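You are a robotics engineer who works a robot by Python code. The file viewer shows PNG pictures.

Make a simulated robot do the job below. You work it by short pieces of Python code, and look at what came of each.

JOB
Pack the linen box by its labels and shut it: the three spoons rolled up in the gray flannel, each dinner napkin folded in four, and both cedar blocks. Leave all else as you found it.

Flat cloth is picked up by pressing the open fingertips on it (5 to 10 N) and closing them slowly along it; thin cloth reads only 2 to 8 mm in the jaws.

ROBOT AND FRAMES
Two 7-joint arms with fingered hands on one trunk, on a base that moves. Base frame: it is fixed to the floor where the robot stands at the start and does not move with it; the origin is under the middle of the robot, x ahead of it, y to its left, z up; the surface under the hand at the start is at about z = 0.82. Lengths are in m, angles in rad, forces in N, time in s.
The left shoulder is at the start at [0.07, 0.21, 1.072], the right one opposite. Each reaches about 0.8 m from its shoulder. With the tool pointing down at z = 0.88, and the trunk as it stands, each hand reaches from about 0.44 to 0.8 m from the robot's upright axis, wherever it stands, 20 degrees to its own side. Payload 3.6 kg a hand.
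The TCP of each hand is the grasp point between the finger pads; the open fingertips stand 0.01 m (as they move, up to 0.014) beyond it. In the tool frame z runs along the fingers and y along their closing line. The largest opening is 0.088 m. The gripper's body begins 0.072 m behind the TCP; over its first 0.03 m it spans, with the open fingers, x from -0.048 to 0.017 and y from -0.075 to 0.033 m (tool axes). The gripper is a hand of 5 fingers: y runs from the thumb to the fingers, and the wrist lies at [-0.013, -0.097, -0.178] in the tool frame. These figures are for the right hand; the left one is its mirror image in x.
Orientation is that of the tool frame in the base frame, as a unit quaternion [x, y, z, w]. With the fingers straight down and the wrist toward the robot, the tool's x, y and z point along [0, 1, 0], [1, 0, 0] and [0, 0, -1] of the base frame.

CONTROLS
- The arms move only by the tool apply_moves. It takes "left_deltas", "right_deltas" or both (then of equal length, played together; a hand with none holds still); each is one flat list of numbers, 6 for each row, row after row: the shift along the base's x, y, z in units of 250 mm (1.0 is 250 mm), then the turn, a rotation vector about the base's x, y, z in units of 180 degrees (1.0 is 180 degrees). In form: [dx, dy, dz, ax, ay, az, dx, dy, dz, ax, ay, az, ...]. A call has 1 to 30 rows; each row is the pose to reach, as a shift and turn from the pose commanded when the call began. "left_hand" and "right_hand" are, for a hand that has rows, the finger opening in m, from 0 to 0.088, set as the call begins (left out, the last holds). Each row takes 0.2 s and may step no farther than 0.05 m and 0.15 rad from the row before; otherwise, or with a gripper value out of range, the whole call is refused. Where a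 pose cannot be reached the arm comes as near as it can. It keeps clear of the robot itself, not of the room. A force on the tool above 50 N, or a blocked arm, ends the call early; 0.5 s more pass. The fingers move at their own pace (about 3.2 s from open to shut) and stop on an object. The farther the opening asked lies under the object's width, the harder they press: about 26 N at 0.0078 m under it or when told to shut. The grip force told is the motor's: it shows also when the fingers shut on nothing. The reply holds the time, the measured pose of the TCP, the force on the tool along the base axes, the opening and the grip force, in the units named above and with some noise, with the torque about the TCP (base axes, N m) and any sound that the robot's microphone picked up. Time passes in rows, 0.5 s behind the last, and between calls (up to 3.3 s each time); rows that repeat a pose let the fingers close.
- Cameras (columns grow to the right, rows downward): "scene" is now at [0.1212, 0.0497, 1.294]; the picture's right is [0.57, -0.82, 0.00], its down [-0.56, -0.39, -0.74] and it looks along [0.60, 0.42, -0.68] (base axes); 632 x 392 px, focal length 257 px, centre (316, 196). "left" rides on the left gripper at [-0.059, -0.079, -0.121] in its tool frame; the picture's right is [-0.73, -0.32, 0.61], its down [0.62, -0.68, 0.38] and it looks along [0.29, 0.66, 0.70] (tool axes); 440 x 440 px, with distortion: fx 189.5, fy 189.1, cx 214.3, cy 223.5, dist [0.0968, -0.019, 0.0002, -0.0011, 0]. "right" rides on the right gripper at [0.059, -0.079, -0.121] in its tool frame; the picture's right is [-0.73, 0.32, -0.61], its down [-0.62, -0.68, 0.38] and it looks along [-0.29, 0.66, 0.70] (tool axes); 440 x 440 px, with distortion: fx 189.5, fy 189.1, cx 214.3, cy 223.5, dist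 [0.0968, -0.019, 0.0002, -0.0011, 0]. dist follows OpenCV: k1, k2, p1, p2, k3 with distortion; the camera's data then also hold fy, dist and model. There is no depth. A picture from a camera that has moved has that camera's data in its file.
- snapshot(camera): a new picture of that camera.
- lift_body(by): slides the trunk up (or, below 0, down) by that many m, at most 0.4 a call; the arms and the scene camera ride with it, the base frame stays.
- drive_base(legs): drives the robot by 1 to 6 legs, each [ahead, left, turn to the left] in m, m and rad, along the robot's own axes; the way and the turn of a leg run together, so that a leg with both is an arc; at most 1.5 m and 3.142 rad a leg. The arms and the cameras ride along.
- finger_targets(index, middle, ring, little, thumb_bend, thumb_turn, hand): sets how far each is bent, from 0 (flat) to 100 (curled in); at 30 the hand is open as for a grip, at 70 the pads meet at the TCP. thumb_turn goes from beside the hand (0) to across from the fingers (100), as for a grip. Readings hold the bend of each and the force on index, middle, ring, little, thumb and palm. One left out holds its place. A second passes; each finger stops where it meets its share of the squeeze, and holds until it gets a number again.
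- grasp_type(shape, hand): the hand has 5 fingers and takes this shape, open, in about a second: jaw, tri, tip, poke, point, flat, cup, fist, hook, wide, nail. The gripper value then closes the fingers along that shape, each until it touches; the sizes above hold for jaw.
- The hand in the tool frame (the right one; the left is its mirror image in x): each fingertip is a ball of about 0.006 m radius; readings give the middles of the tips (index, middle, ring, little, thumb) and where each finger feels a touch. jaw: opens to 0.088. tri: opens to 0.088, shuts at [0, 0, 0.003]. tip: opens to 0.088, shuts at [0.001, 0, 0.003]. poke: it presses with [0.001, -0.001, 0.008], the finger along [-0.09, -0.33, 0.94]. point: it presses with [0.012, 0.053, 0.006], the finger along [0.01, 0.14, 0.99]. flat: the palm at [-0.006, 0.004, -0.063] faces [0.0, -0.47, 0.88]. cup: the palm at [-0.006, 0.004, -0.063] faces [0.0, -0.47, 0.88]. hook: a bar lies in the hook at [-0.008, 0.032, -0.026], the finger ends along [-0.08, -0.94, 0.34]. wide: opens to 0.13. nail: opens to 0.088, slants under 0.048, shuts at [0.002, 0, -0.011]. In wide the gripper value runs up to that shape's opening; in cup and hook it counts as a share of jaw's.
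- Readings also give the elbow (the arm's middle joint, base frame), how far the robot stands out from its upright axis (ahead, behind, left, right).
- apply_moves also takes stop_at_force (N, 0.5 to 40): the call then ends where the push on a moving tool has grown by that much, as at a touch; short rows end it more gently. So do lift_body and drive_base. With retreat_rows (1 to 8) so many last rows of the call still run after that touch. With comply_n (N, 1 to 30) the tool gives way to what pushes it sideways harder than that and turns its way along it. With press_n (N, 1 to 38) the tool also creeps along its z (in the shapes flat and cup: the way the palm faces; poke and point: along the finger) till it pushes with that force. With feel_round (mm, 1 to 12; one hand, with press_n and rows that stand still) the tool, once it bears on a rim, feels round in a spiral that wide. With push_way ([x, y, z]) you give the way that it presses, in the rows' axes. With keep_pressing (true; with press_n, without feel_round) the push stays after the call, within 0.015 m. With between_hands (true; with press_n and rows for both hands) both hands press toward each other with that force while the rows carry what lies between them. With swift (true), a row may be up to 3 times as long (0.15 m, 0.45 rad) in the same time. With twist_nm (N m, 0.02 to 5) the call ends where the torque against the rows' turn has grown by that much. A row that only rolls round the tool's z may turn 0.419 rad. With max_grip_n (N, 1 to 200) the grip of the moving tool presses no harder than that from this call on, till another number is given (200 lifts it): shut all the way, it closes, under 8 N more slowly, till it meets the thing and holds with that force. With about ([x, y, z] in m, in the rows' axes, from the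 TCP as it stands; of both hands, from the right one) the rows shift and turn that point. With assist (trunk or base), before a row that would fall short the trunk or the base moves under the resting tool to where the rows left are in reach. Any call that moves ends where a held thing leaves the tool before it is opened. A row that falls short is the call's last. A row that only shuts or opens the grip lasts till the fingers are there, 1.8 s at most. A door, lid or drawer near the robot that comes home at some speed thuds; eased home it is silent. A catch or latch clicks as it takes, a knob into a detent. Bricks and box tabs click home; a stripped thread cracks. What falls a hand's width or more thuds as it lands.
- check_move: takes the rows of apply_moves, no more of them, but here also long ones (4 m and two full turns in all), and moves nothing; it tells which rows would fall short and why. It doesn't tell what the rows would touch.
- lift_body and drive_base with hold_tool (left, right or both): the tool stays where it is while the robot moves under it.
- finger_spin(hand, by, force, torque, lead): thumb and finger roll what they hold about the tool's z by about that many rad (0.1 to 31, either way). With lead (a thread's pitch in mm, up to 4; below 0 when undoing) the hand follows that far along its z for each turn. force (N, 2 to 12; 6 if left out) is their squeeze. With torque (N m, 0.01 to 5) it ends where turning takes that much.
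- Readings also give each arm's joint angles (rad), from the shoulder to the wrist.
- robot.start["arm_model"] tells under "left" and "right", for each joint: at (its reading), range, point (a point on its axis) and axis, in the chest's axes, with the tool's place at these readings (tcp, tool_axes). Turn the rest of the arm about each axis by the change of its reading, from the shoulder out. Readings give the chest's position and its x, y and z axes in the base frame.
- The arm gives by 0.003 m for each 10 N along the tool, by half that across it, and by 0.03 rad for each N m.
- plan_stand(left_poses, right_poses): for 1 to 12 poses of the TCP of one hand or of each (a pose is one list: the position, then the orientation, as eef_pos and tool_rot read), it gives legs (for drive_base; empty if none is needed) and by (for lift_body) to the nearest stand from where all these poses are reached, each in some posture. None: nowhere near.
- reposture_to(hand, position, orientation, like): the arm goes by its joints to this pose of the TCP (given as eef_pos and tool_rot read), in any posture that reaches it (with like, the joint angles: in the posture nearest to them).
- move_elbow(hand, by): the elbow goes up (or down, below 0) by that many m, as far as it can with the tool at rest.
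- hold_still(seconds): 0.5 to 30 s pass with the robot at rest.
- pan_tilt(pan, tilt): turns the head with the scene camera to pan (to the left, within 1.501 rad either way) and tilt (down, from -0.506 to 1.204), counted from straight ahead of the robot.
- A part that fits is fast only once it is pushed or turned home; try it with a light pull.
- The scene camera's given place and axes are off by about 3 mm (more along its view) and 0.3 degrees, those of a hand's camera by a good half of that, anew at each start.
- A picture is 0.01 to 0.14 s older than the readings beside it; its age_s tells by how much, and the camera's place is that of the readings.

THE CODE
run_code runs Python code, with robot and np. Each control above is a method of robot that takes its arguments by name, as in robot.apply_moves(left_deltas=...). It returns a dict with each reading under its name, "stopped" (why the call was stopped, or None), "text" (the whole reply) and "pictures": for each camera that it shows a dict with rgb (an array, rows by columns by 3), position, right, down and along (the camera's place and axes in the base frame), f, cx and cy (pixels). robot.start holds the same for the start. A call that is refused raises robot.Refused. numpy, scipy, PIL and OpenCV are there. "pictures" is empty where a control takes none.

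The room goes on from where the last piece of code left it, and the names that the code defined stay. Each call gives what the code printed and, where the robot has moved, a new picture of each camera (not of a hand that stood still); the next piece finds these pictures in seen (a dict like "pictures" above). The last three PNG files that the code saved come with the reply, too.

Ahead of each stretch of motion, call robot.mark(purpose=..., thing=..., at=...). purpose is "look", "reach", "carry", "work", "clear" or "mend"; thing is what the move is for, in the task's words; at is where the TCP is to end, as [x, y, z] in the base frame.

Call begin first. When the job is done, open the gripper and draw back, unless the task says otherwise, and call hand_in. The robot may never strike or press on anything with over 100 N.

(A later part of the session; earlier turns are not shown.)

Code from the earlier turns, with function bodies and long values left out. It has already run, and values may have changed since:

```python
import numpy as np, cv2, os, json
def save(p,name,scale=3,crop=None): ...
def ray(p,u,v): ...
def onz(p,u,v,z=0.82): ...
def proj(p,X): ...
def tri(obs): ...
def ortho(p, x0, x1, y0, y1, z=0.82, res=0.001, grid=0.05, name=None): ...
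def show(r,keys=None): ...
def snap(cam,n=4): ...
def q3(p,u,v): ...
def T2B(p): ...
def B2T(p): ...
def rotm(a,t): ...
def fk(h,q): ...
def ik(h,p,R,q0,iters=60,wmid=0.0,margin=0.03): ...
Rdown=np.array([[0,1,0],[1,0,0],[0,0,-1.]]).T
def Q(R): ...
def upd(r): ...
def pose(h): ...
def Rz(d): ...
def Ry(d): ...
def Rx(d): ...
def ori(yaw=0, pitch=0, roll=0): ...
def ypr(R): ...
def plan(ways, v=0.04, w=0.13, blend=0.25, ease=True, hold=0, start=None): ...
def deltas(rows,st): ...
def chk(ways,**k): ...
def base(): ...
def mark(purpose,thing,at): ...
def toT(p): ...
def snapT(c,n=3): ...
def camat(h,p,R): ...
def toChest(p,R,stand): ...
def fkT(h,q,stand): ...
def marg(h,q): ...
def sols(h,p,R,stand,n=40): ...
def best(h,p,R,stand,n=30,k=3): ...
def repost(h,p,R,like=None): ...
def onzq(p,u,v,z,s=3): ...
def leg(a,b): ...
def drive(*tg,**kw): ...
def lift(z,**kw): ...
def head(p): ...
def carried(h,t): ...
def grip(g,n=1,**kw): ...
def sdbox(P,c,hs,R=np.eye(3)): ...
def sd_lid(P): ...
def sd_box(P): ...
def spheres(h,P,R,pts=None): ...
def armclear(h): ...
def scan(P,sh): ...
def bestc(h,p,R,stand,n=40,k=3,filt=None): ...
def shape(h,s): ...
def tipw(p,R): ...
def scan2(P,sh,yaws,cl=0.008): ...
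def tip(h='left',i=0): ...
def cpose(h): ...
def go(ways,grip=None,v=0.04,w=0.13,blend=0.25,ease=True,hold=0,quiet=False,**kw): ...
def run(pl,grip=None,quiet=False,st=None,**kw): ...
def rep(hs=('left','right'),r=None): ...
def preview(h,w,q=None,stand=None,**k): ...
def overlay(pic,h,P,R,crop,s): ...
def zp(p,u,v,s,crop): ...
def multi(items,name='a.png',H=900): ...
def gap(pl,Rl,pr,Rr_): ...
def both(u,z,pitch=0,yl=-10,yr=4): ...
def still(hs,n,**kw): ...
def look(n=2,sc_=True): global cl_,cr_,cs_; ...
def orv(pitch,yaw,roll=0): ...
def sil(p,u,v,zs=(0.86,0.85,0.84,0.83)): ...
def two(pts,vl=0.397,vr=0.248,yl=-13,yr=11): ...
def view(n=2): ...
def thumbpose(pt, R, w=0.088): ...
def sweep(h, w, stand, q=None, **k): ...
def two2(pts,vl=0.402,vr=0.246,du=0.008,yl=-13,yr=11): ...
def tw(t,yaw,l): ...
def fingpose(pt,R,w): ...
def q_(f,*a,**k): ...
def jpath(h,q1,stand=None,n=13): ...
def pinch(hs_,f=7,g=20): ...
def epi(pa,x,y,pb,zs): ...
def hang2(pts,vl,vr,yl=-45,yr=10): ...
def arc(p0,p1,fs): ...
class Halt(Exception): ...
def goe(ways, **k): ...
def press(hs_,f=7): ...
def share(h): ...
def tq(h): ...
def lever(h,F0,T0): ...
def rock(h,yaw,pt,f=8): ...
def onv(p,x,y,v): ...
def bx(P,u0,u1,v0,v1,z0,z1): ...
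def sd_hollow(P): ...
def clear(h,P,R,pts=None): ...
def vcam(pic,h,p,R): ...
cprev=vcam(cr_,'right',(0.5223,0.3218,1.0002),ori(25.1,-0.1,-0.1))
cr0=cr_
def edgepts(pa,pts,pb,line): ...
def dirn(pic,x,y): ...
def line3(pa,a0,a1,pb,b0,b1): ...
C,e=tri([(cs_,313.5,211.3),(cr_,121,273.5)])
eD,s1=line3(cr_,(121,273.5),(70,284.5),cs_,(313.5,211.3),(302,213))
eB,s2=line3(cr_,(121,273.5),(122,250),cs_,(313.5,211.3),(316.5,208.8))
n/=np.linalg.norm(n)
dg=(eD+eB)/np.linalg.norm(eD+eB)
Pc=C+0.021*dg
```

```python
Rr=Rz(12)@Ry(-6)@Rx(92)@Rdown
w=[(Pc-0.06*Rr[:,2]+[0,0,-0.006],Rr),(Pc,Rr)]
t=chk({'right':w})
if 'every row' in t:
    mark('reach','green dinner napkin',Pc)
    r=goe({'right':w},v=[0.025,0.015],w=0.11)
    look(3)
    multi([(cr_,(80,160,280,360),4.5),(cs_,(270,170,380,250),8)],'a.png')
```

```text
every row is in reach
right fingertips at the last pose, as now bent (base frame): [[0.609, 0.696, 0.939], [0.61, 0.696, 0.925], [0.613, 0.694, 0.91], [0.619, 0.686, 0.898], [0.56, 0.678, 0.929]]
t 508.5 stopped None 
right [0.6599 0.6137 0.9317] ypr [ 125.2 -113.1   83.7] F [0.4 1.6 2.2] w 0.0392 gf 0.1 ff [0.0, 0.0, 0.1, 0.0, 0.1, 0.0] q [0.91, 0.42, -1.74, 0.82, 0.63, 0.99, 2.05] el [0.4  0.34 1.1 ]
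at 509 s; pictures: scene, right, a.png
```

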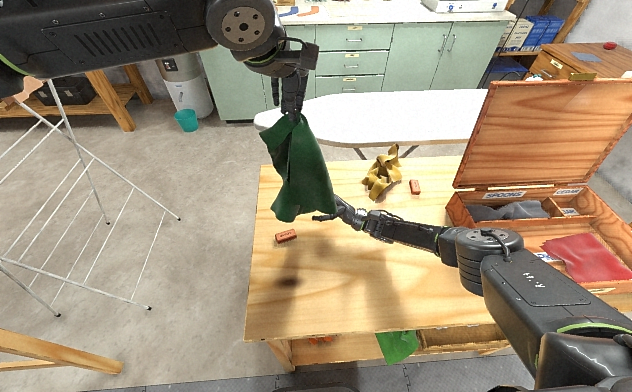

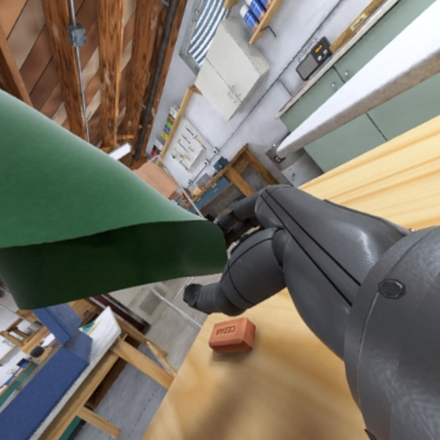

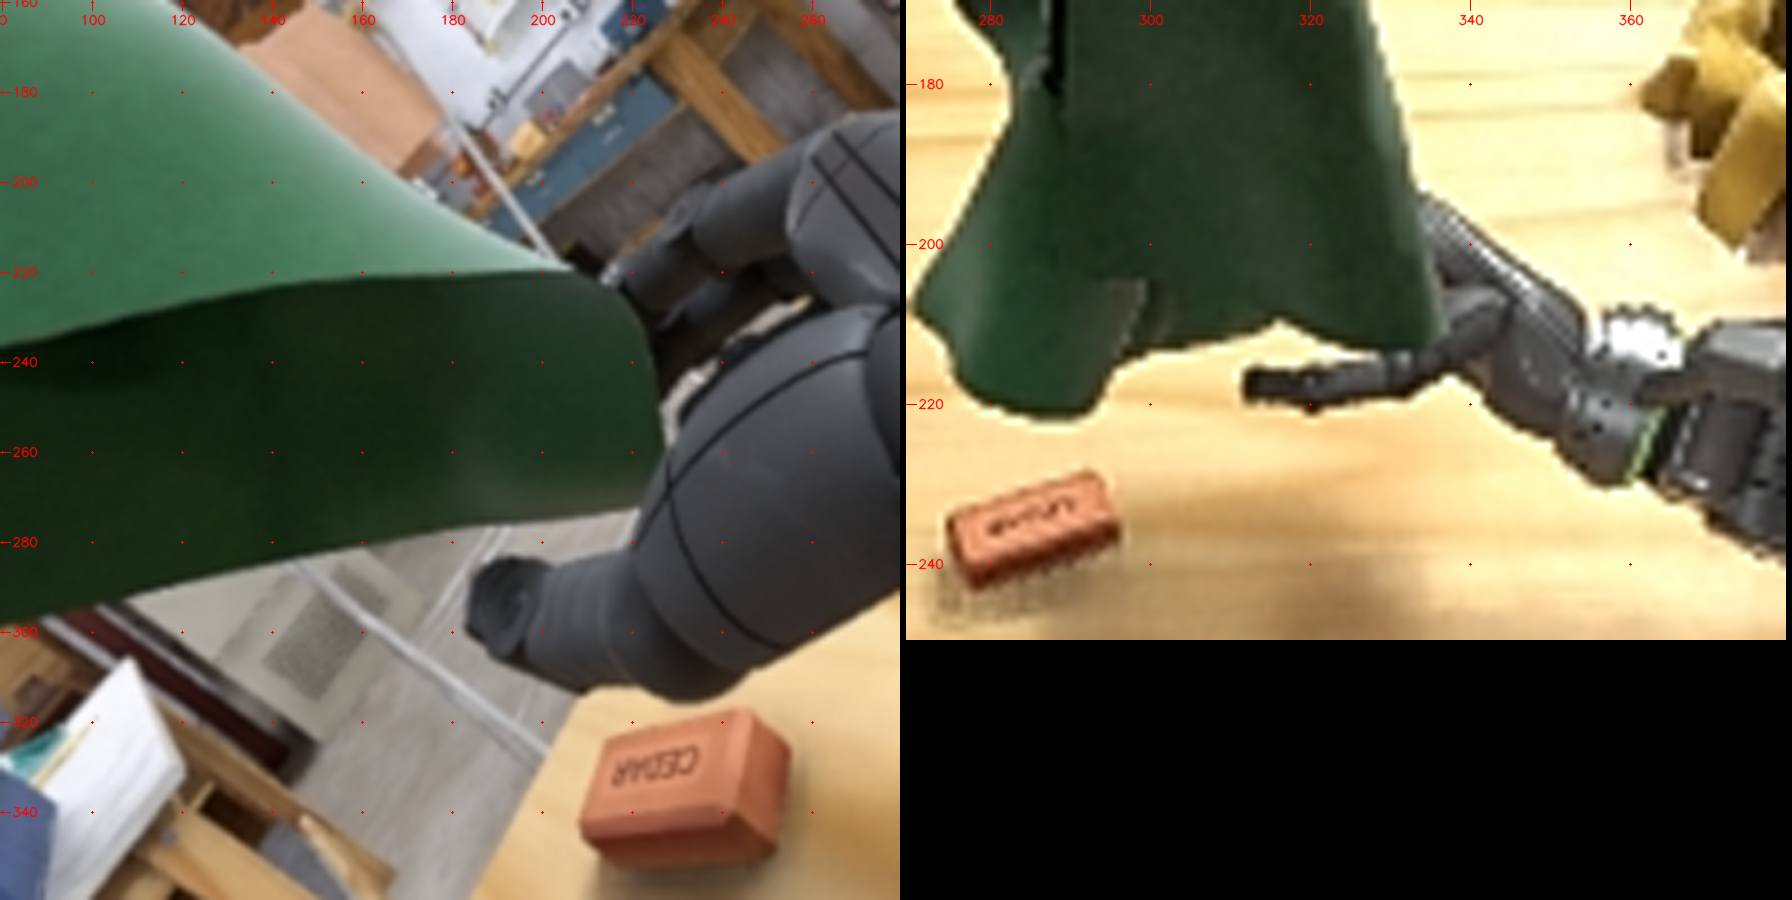

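```python
print(proj(cr_,np.array([Pc,C])))
mark('work','green dinner napkin',Pc)
r=grip({'right':0},n=2,max_grip_n=12)
look(3)
multi([(cr_,(80,160,280,360),4.5),(cs_,(270,170,380,250),8)],'a.png')
```

```text
[[209.009  261.1883]
 [231.0165 270.4722]]
t 511.1 stopped None 
right [0.6601 0.6136 0.9318] ypr [ 125.2 -113.1   83.7] F [0.4 1.3 2.2] w 0.0 gf 12.0 ff [0.0, 0.0, 0.1, 0.0, 0.0, 0.1] q [0.91, 0.42, -1.74, 0.82, 0.63, 0.99, 2.05] el [0.4  0.34 1.1 ]
at 512 s; pictures: scene, right, a.png
```

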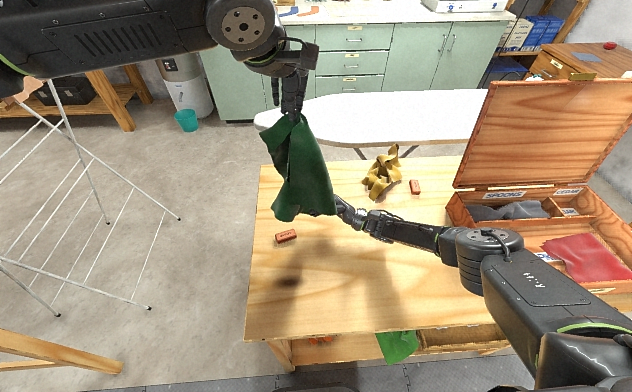

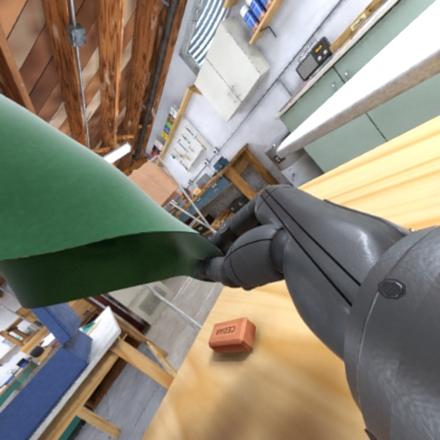

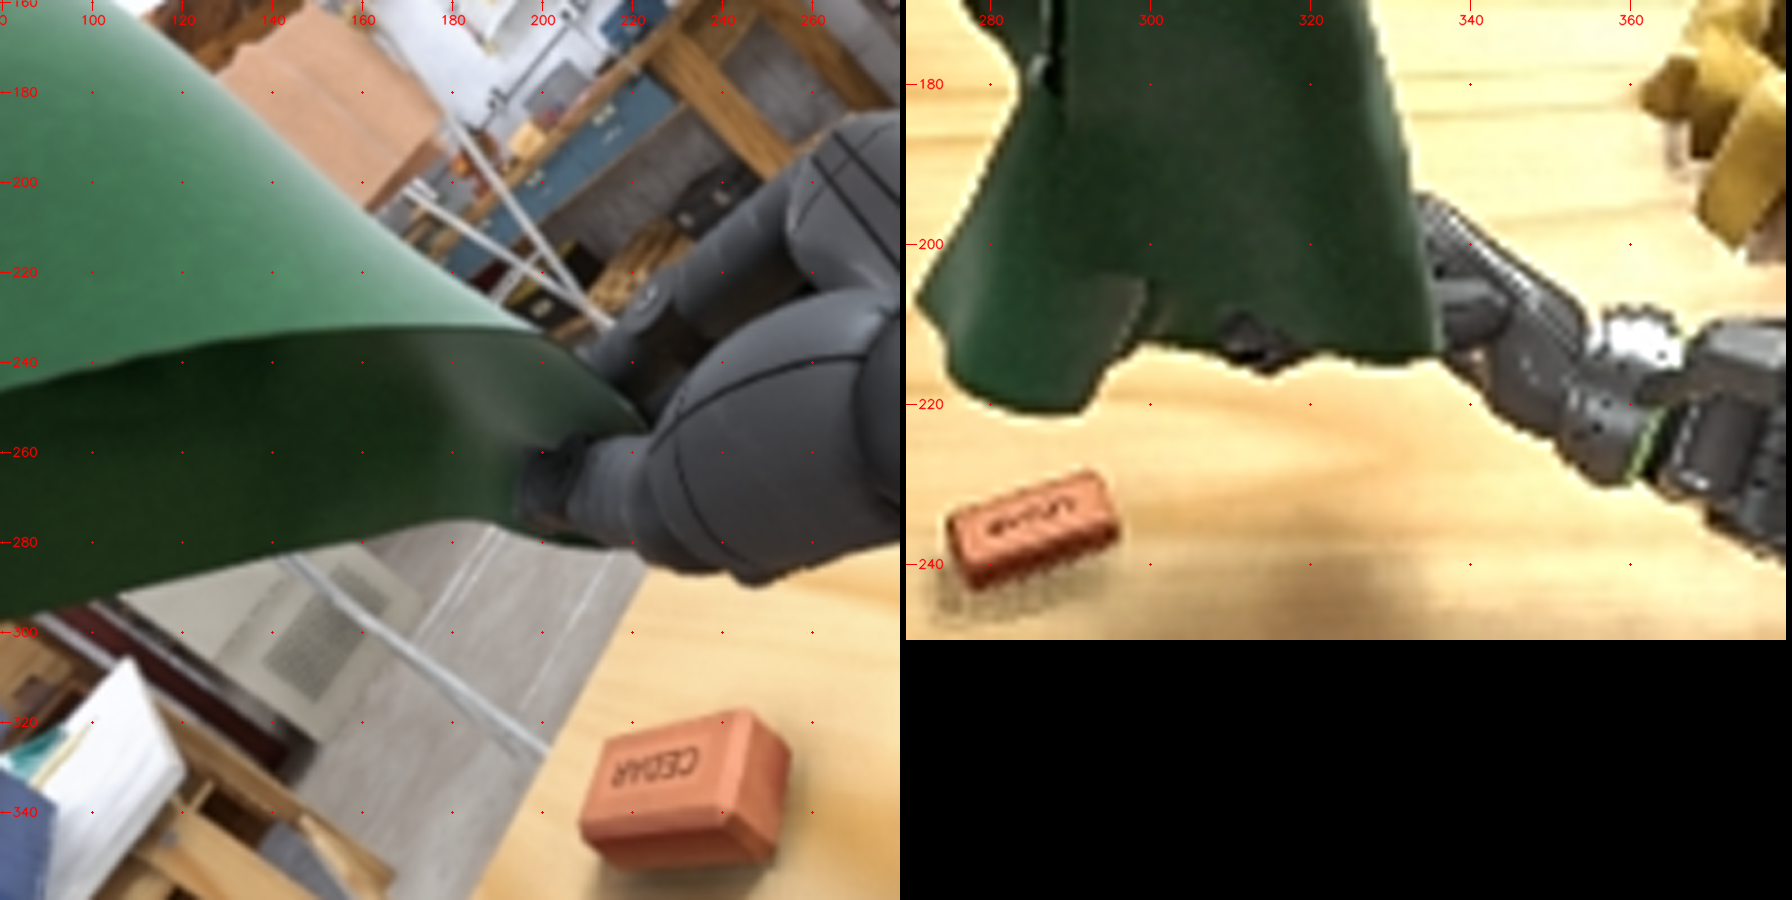

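```python
wr=[((0.635,0.50,1.03),ori(0,0,70)),((0.60,0.475,1.16),ori(0,0,40)),((0.58,0.52,1.25),ori(5,0,12))]
wl=[((0.62,0.70,1.225),ori(-20,0,-8)),((0.605,0.76,1.13),ori(-5,0,-30)),((0.59,0.73,1.02),ori(10,0,-55))]
t=chk({'left':wl,'right':wr});preview('right',wr);preview('left',wl)
pl=plan({'left':wl,'right':wr})
print([round(np.linalg.norm(a[0]-b[0]),3) for a,b in zip(pl['left'],pl['right'])])
print([round(gap(a[0],a[1],b[0],b[1]),3) for a,b in zip(pl['left'],pl['right'])])
```

```text
every row is in reach
left fingertips at the last pose, as now bent (base frame): [[0.508, 0.788, 1.019], [0.504, 0.794, 1.01], [0.499, 0.803, 1.001], [0.496, 0.819, 0.996], [0.496, 0.787, 1.016]]
right fingertips at the last pose, as now bent (base frame): [[0.518, 0.588, 1.248], [0.519, 0.576, 1.244], [0.52, 0.56, 1.245], [0.525, 0.546, 1.252], [0.511, 0.582, 1.247]]
[(0.166, 18), (0.158, 19), (0.162, 0), (0.176, 0), (0.207, 0), (0.25, 0), (0.264, 8), (0.274, 8), (0.289, 8), (0.309, 11), (0.327, 11), (0.347, 11), (0.357, 11)] [ 2.65  0.73 -2.38  2.09  1.73 -0.79  1.22]
[(0.489, 10), (0.522, 10), (0.545, 13), (0.561, 13), (0.577, 13), (0.587, 13), (0.589, 13), (0.584, 13), (0.578, 13), (0.564, 12), (0.557, 12)] [ 0.98  1.03 -1.47  2.1   0.2  -0.49  2.22]
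[np.float64(0.303), np.float64(0.284), np.float64(0.275), np.float64(0.272), np.float64(0.265), np.float64(0.257), np.float64(0.259), np.float64(0.271), np.float64(0.278), np.float64(0.278), np.float64(0.284), np.float64(0.3), np.float64(0.312)]
[np.float64(0.277), np.float64(0.263), np.float64(0.253), np.float64(0.25), np.float64(0.244), np.float64(0.236), np.float64(0.239), np.float64(0.252), np.float64(0.26), np.float64(0.261), np.float64(0.256), np.float64(0.256), np.float64(0.26)]
at 512 s; pictures: scene
```

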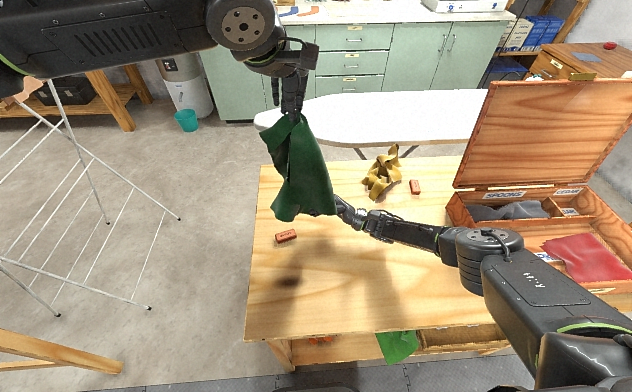

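```python
mark('work','green dinner napkin',wr[-1][0])
r=go({'left':wl,'right':wr},v=0.03,w=0.10)
look(3)
multi([(cs_,(200,20,440,300),3.2),(cl_,(120,100,440,380),3.2)],'a.png')
```

```text
t 517.6 stopped None 
left [0.5897 0.7299 1.0198] ypr [ 10.4   0.2 -55. ] F [ 1.  -0.4  1. ] w 0.0 gf 11.9 ff [0.0, 0.0, 0.1, 0.1, 0.0, 0.0] q [0.93, 1.04, -1.44, 2.13, 0.16, -0.52, 2.23] el [0.31 1.11 1.17]
right [0.5803 0.5208 1.25  ] ypr [ 5.3 -0.  12. ] F [ 0.2  0.7 -0.2] w 0.0 gf 12.3 ff [0.1, 0.0, 0.0, 0.1, 0.1, 0.0] q [2.43, 0.88, -2.09, 2.13, 1.58, -1.0, 1.25] el [0.33 0.22 1.43]
at 518 s; pictures: scene, right, left, a.png
```

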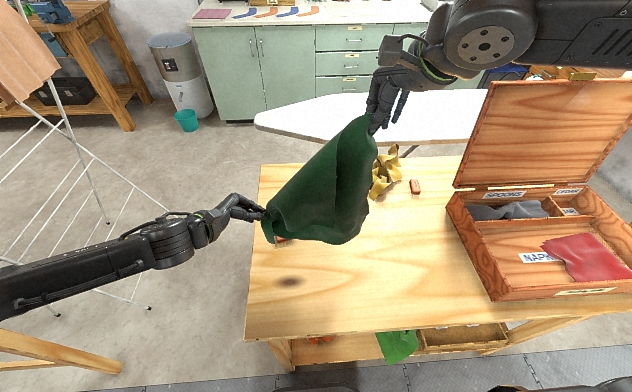

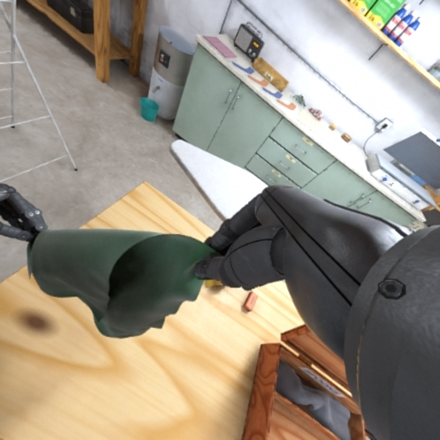

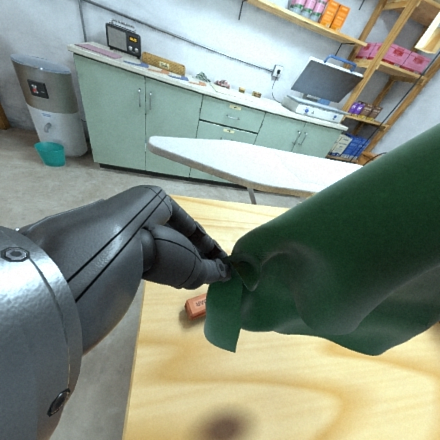

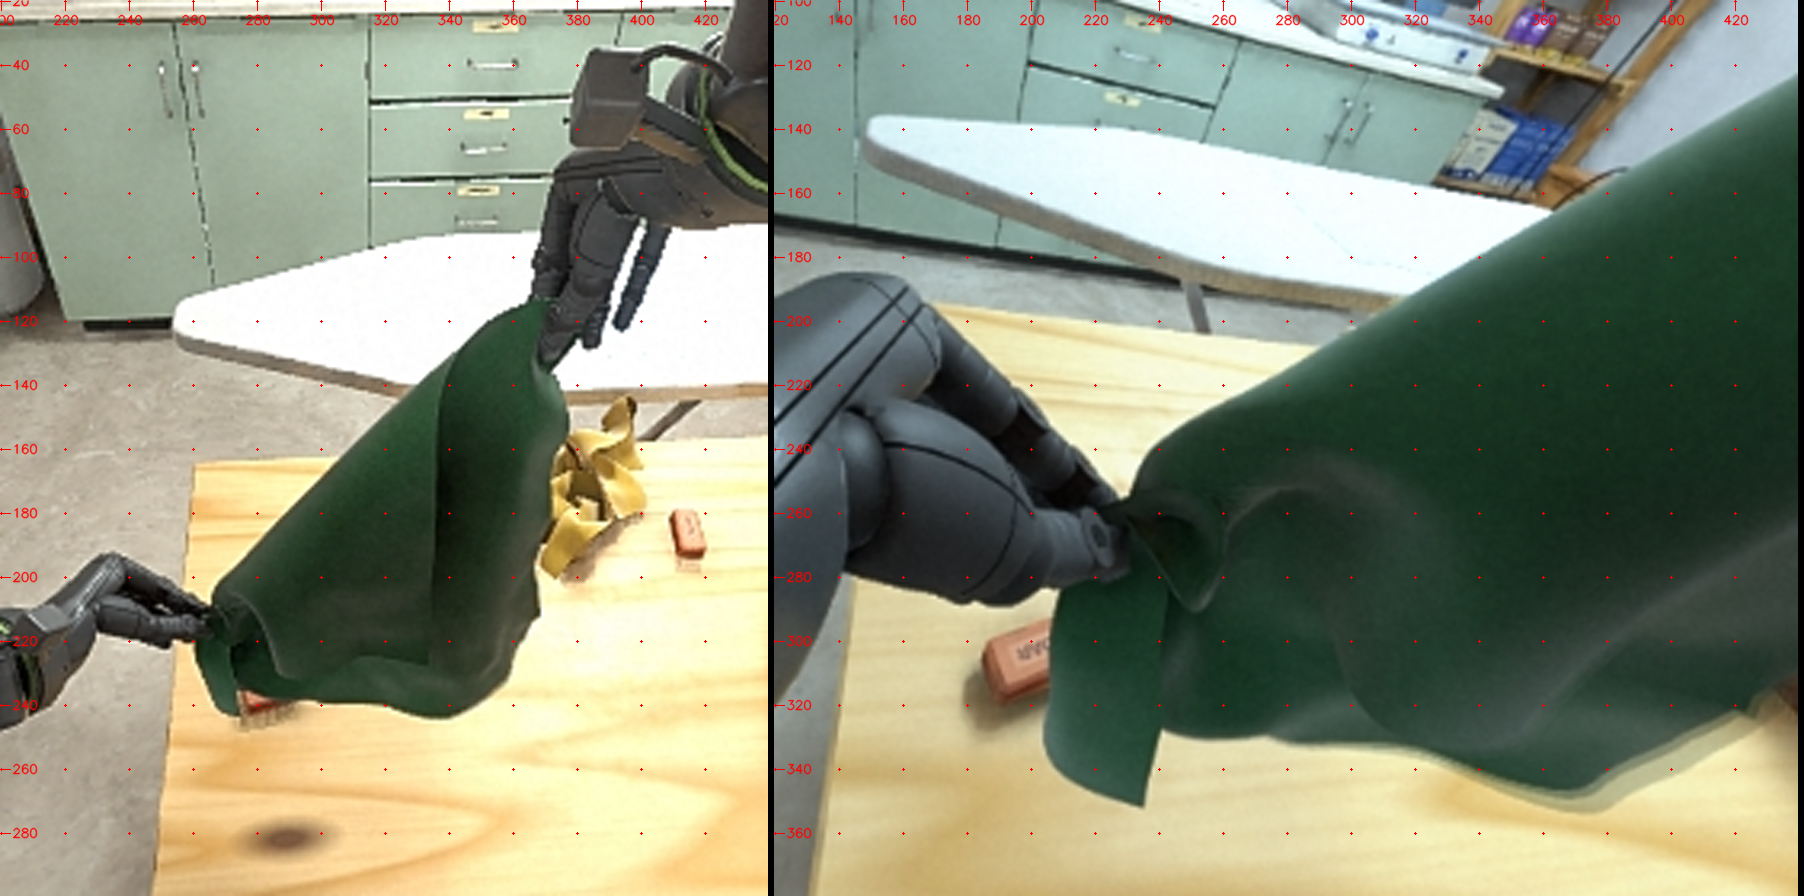

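```python
w=[((0.585,0.735,1.02),ori(10,0,-56)),((0.56,0.76,1.02),ori(12,0,-62))]
mark('clear','green dinner napkin',w[-1][0])
r=go({'left':w},grip={'left':0.04},v=[0.002,0.015],w=0.08)
r=upd(robot.hold_still(seconds=1.0))
look(3)
multi([(cs_,(260,80,440,300),4.2),(cl_,(160,100,440,380),3.2)],'a.png')
```

```text
t 520.4 stopped None 
left [0.5599 0.7596 1.0199] ypr [ 12.2   0.2 -61.7] F [ 0.9 -0.3  0.1] w 0.0389 gf 0.1 ff [0.0, 0.1, 0.1, 0.0, 0.1, 0.1] q [0.65, 1.17, -1.24, 2.2, -0.1, -0.39, 2.45] el [0.26 1.13 1.17]
at 522 s; pictures: scene, left, a.png
```

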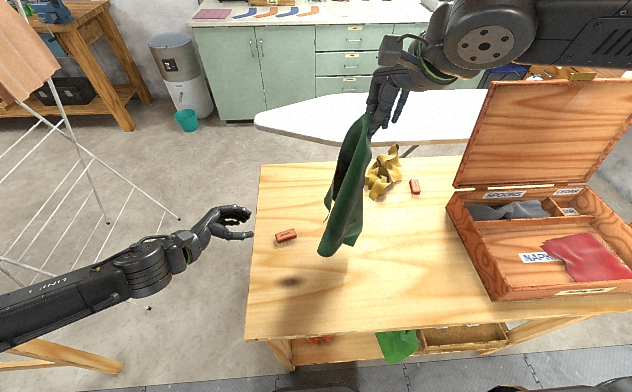

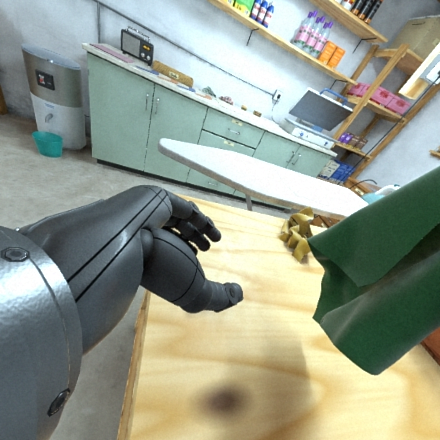

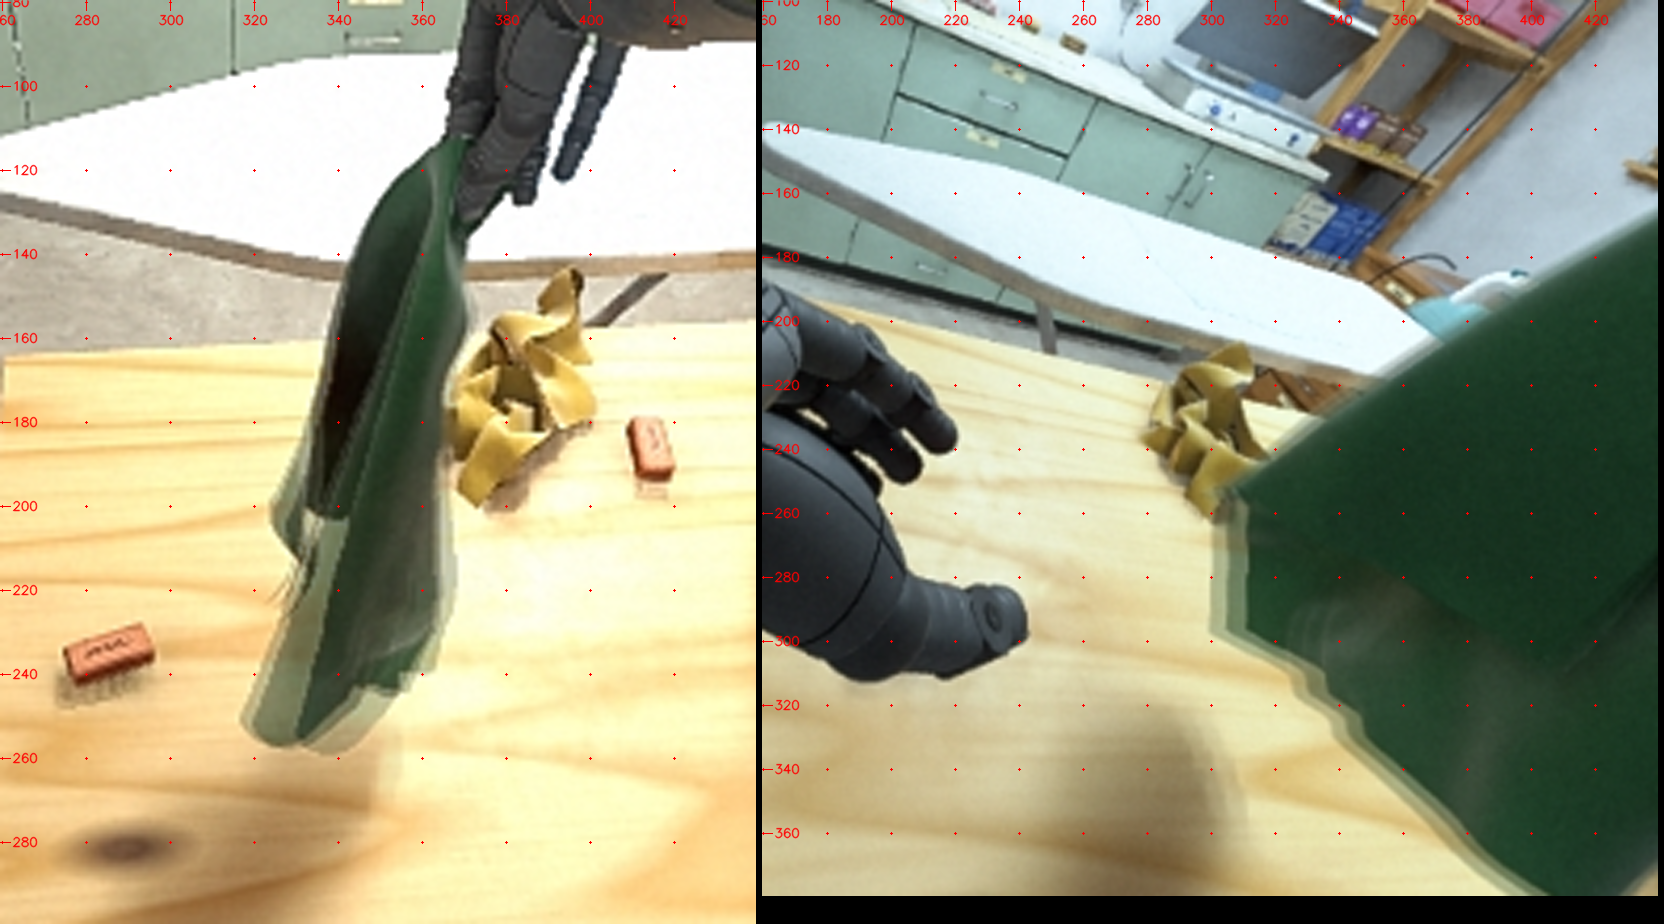

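```python
r=upd(robot.hold_still(seconds=2.0))
look(2)
multi([(cs_,(300,100,400,270),5.5),(cl_,(260,120,440,400),3.3),(cr_,(90,210,240,380),5)],'a.png')
```

```text
at 528 s; pictures: scene, a.png
```

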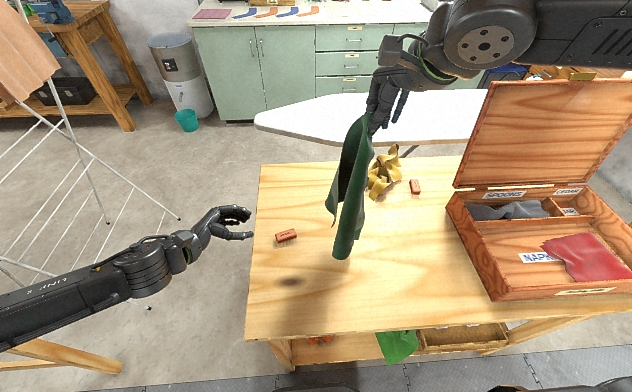

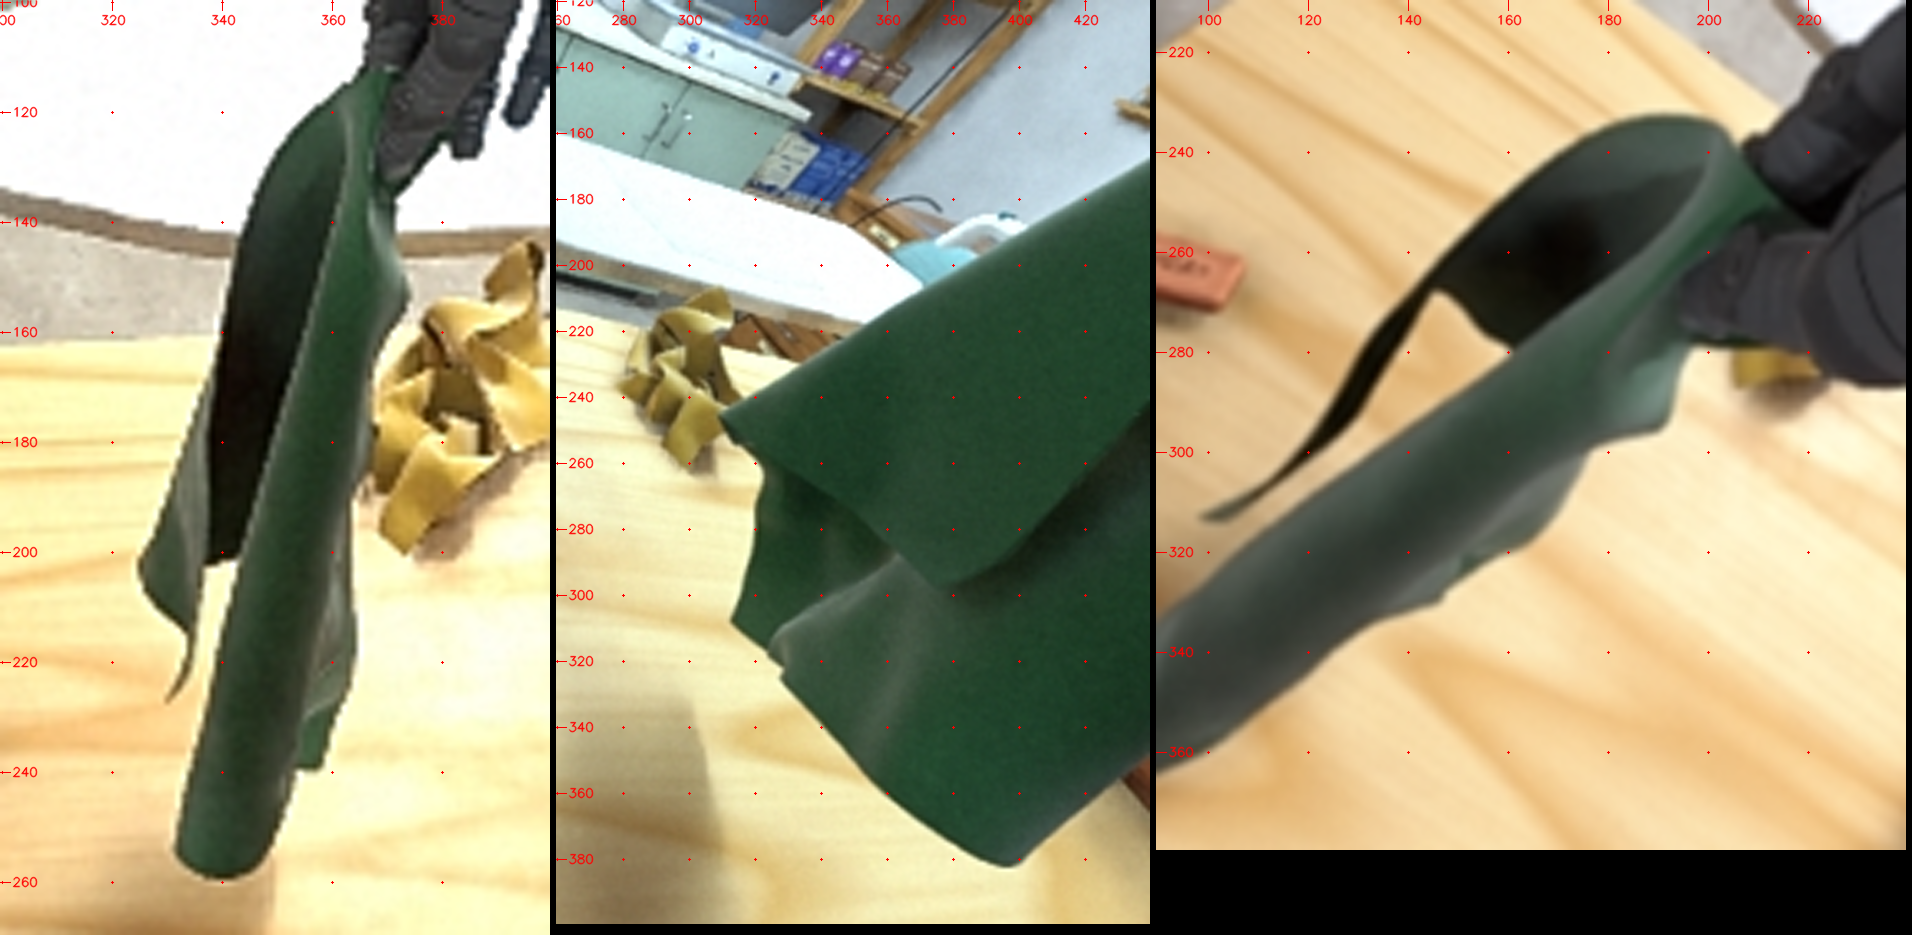

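```python
B,e=tri([(cs_,330,227),(cl_,377,298),(cr_,99,313)]);print(B,e,np.linalg.norm(B-pose('right')[0]))
print('edge up');eu=edgepts(cl_,[(390,293),(402,283),(420,264),(438,243)],cs_,[(330,227),(334,219),(336,205),(337.5,185),(339,165),(342,145),(348,128)])
print('edge down');ed=edgepts(cl_,[(366,289),(350,274),(330,262),(311,246)],cs_,[(330,227),(333.5,220),(334,215),(328,209),(325,203)])
print('near lobe',tri([(cs_,340,259),(cl_,398,381)]))
print('low',tri([(cs_,356,239),(cl_,313,307)]),tri([(cs_,356,231),(cl_,327,325)]))
```

```text
[0.5462 0.5834 1.0111] [0.0001667095228891216, 0.000411983206626071, 0.00048761790812843224] 0.2494507589234068
edge up
   (390, 293) [0.546 0.581 1.023] 0.0
   (402, 283) [0.55  0.575 1.036] 0.0
   (420, 264) [0.557 0.573 1.058] 0.1
   (438, 243) [0.564 0.571 1.079] 0.1
edge down
   (366, 289) [0.56  0.577 1.005] 0.0
   (350, 274) [0.585 0.569 0.998] 0.0
   (330, 262) [0.607 0.578 0.991] 0.0
   (311, 246) [0.638 0.586 0.987] 1.3
near lobe (array([0.4905, 0.5655, 0.9655]), [3.3283026484425994e-05, 3.3283026484551504e-05])
low (array([0.6071, 0.4969, 0.8596]), [0.006180389322610406, 0.006180389322610239]) (array([0.5888, 0.5044, 0.8879]), [0.01692997181848595, 0.0169299718184861])
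at 528 s; pictures: none, as the robot has not moved
```

```python
eU=np.array([0.25,-0.15,0.95]);eA=np.array([0.92,-0.28,-0.25]);dg=(eU+eA)/np.linalg.norm(eU+eA);Pb=B+0.022*dg;print(Pb)
b=base()
for stand in (b,(0.02,0.66,0,b[3])):
  for y,ro in [(40,-66),(40,-55),(45,-75),(30,-60)]:
    Rl=ori(y,0,ro)
    w=[pose('left'),(Pb-0.06*Rl[:,2],Rl),(Pb,Rl)]
    print(np.round(stand,2),(y,ro),sweep('left',w,stand),'gap %.3f'%gap(Pb,Rl,*pose('right')))
```

```text
[0.5642 0.5768 1.0219]
[0.1  0.64 0.78 1.28] (40, -66) (np.float64(0.0001), np.float64(0.03), np.float64(0.398), array([ 0.48,  0.3 , -1.23,  2.05, -0.54, -1.34,  2.45])) gap 0.150
[0.1  0.64 0.78 1.28] (40, -55) (np.float64(0.0002), np.float64(0.03), np.float64(0.398), array([ 0.13, -0.  , -0.84,  2.07, -0.57, -1.28,  1.81])) gap 0.124
[0.1  0.64 0.78 1.28] (45, -75) (np.float64(0.0001), np.float64(0.1), np.float64(0.397), array([ 0.38,  0.26, -1.22,  1.99, -0.78, -1.27,  2.62])) gap 0.169
[0.1  0.64 0.78 1.28] (30, -60) (np.float64(0.0), np.float64(0.1), np.float64(0.401), array([ 0.68,  0.42, -1.33,  2.1 , -0.27, -1.28,  2.42])) gap 0.143
[0.02 0.66 0.   1.28] (40, -66) (np.float64(0.0001), np.float64(0.13), np.float64(0.398), array([ 0.68,  0.25, -1.23,  1.79, -0.4 , -1.22,  2.53])) gap 0.150
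[0.02 0.66 0.   1.28] (40, -55) (np.float64(0.0001), np.float64(0.03), np.float64(0.398), array([ 0.51,  0.09, -0.96,  1.79, -0.36, -1.29,  2.07])) gap 0.124
[0.02 0.66 0.   1.28] (45, -75) (np.float64(0.0001), np.float64(0.22), np.float64(0.397), array([ 0.52,  0.18, -1.14,  1.73, -0.68, -1.14,  2.65])) gap 0.169
[0.02 0.66 0.   1.28] (30, -60) (np.float64(0.0001), np.float64(0.25), np.float64(0.401), array([ 0.82,  0.34, -1.31,  1.82, -0.15, -1.12,  2.44])) gap 0.143
at 528 s; pictures: none, as the robot has not moved
```

```python
Rl=ori(38,0,-72);print(Rl.round(2))
w=[(Pb-0.075*Rl[:,2]+[-0.004,0.0,0],ori(33,0,-70)),(Pb-0.035*Rl[:,2],Rl)]
t=chk({'left':w+[(Pb,Rl)]})
if 'every row' in t:
    mark('reach','green dinner napkin',Pb)
    r=goe({'left':w},v=[0.03,0.015])
    look(2)
    multi([(cs_,(280,180,380,280),7),(cl_,(170,170,370,370),3.5),(cr_,(40,260,180,400),4.5)],'a.png')
    print(tip('left',4),tip('left',0))
```

```text
[[-0.19  0.79  0.59]
 [ 0.24  0.62 -0.75]
 [-0.95  0.   -0.31]]
every row is in reach
left fingertips at the last pose, as now bent (base frame): [[0.517, 0.652, 1.026], [0.514, 0.655, 1.011], [0.51, 0.66, 1.0], [0.501, 0.671, 0.991], [0.478, 0.616, 1.021]]
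t 531.8 stopped None 
left [0.5438 0.6034 1.0327] ypr [ 36.7  -1.1 -72.4] F [ 1.5  0.4 -0.7] w 0.0388 gf 0.1 ff [0.0, 0.0, 0.1, 0.0, 0.1, 0.0] q [0.26, 0.39, -1.12, 2.18, -0.69, -1.15, 2.45] el [0.26 0.95 1.  ]
[0.5248 0.5842 1.0316] [0.5678 0.6153 1.0366]
at 532 s; pictures: scene, left
```

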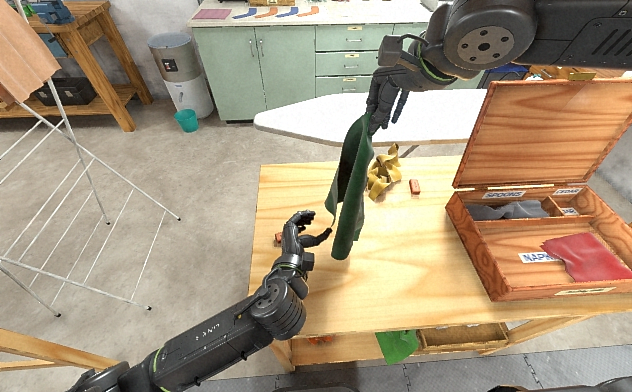

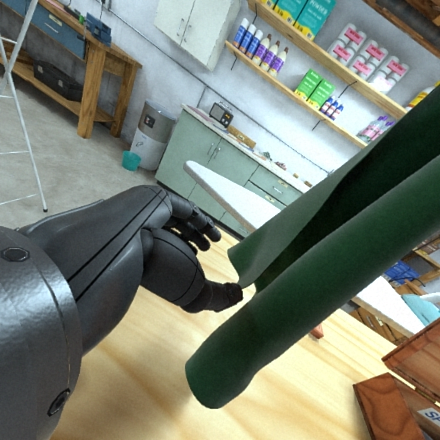

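View /workdir/runs/start0/a.png

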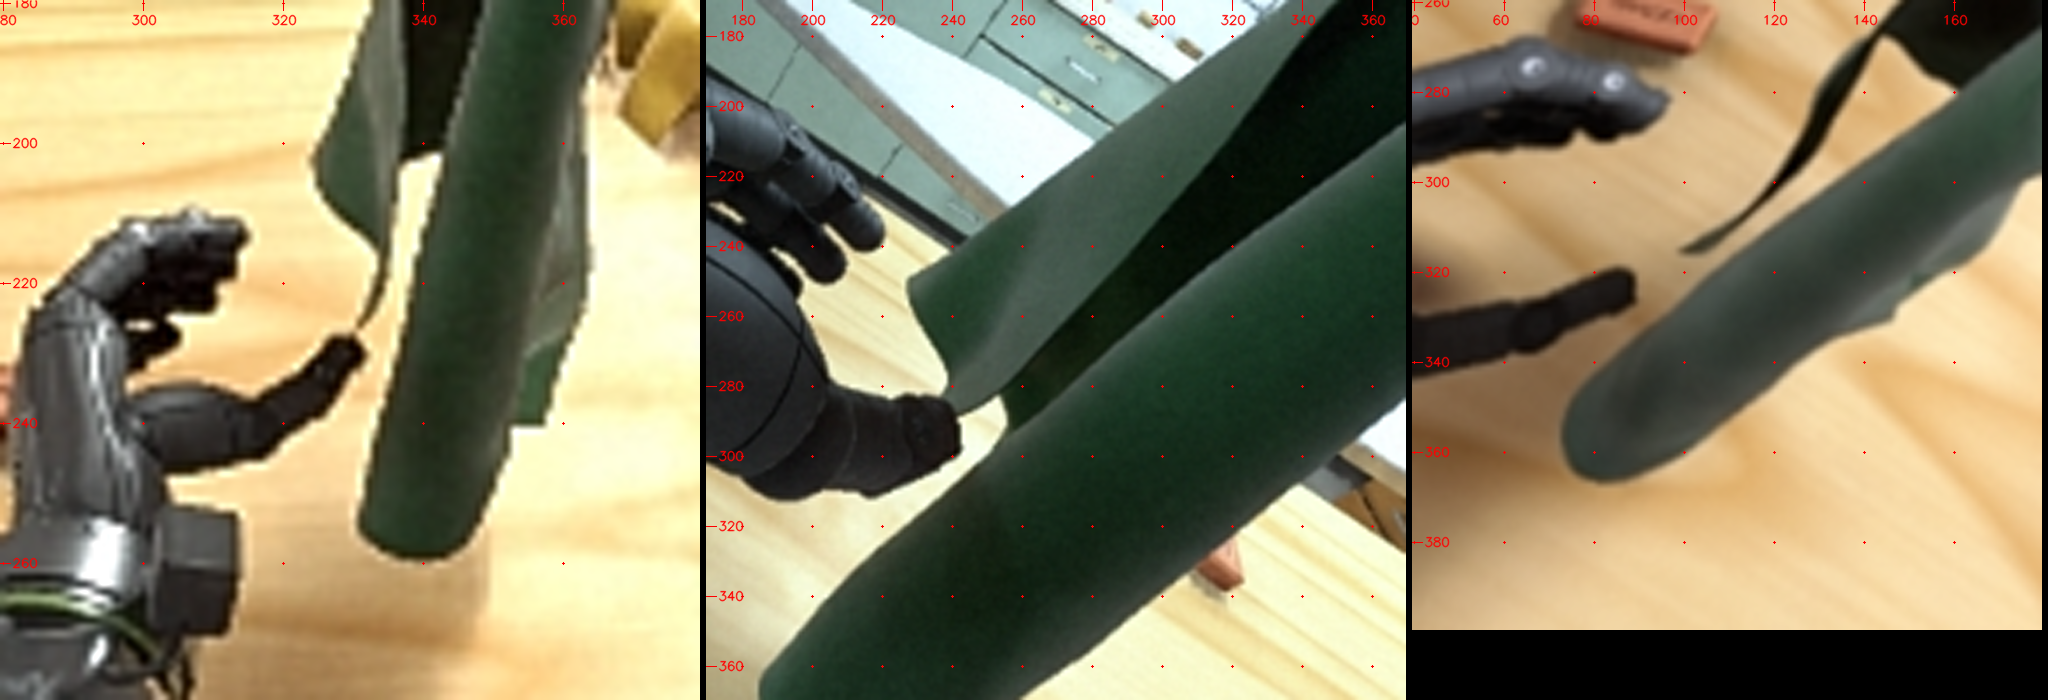

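```python
Pb=np.array([0.567,0.578,1.023])
r=goe({'left':[(Pb,Rl)]},grip={'left':0.032},v=0.009)
look(1)
multi([(cs_,(280,180,380,280),7),(cl_,(170,170,370,370),3.5),(cr_,(40,260,180,400),4.5)],'b.png')
mark('work','green dinner napkin',Pb)
r=grip({'left':0},n=2,max_grip_n=12)
look(1)
multi([(cs_,(280,180,380,280),7),(cl_,(170,170,370,370),3.5),(cr_,(40,260,180,400),4.5)],'a.png')
```

```text
t 533.3 stopped None 
left [0.5671 0.5775 1.0232] ypr [ 38.6   0.3 -72. ] F [ 1.5  0.2 -1.1] w 0.0309 gf 0.0 ff [0.0, 0.0, 0.1, 0.0, 0.0, 0.1] q [0.3, 0.29, -1.11, 2.04, -0.68, -1.13, 2.44] el [0.27 0.92 0.99]
t 535.6 stopped None 
left [0.567  0.5774 1.0233] ypr [ 38.6   0.3 -72. ] F [ 1.4  0.3 -1. ] w 0.0 gf 11.7 ff [0.0, 0.0, 0.0, 0.0, 0.1, 0.0] q [0.3, 0.29, -1.11, 2.04, -0.68, -1.13, 2.44] el [0.27 0.92 0.99]
at 536 s; pictures: scene, left
```

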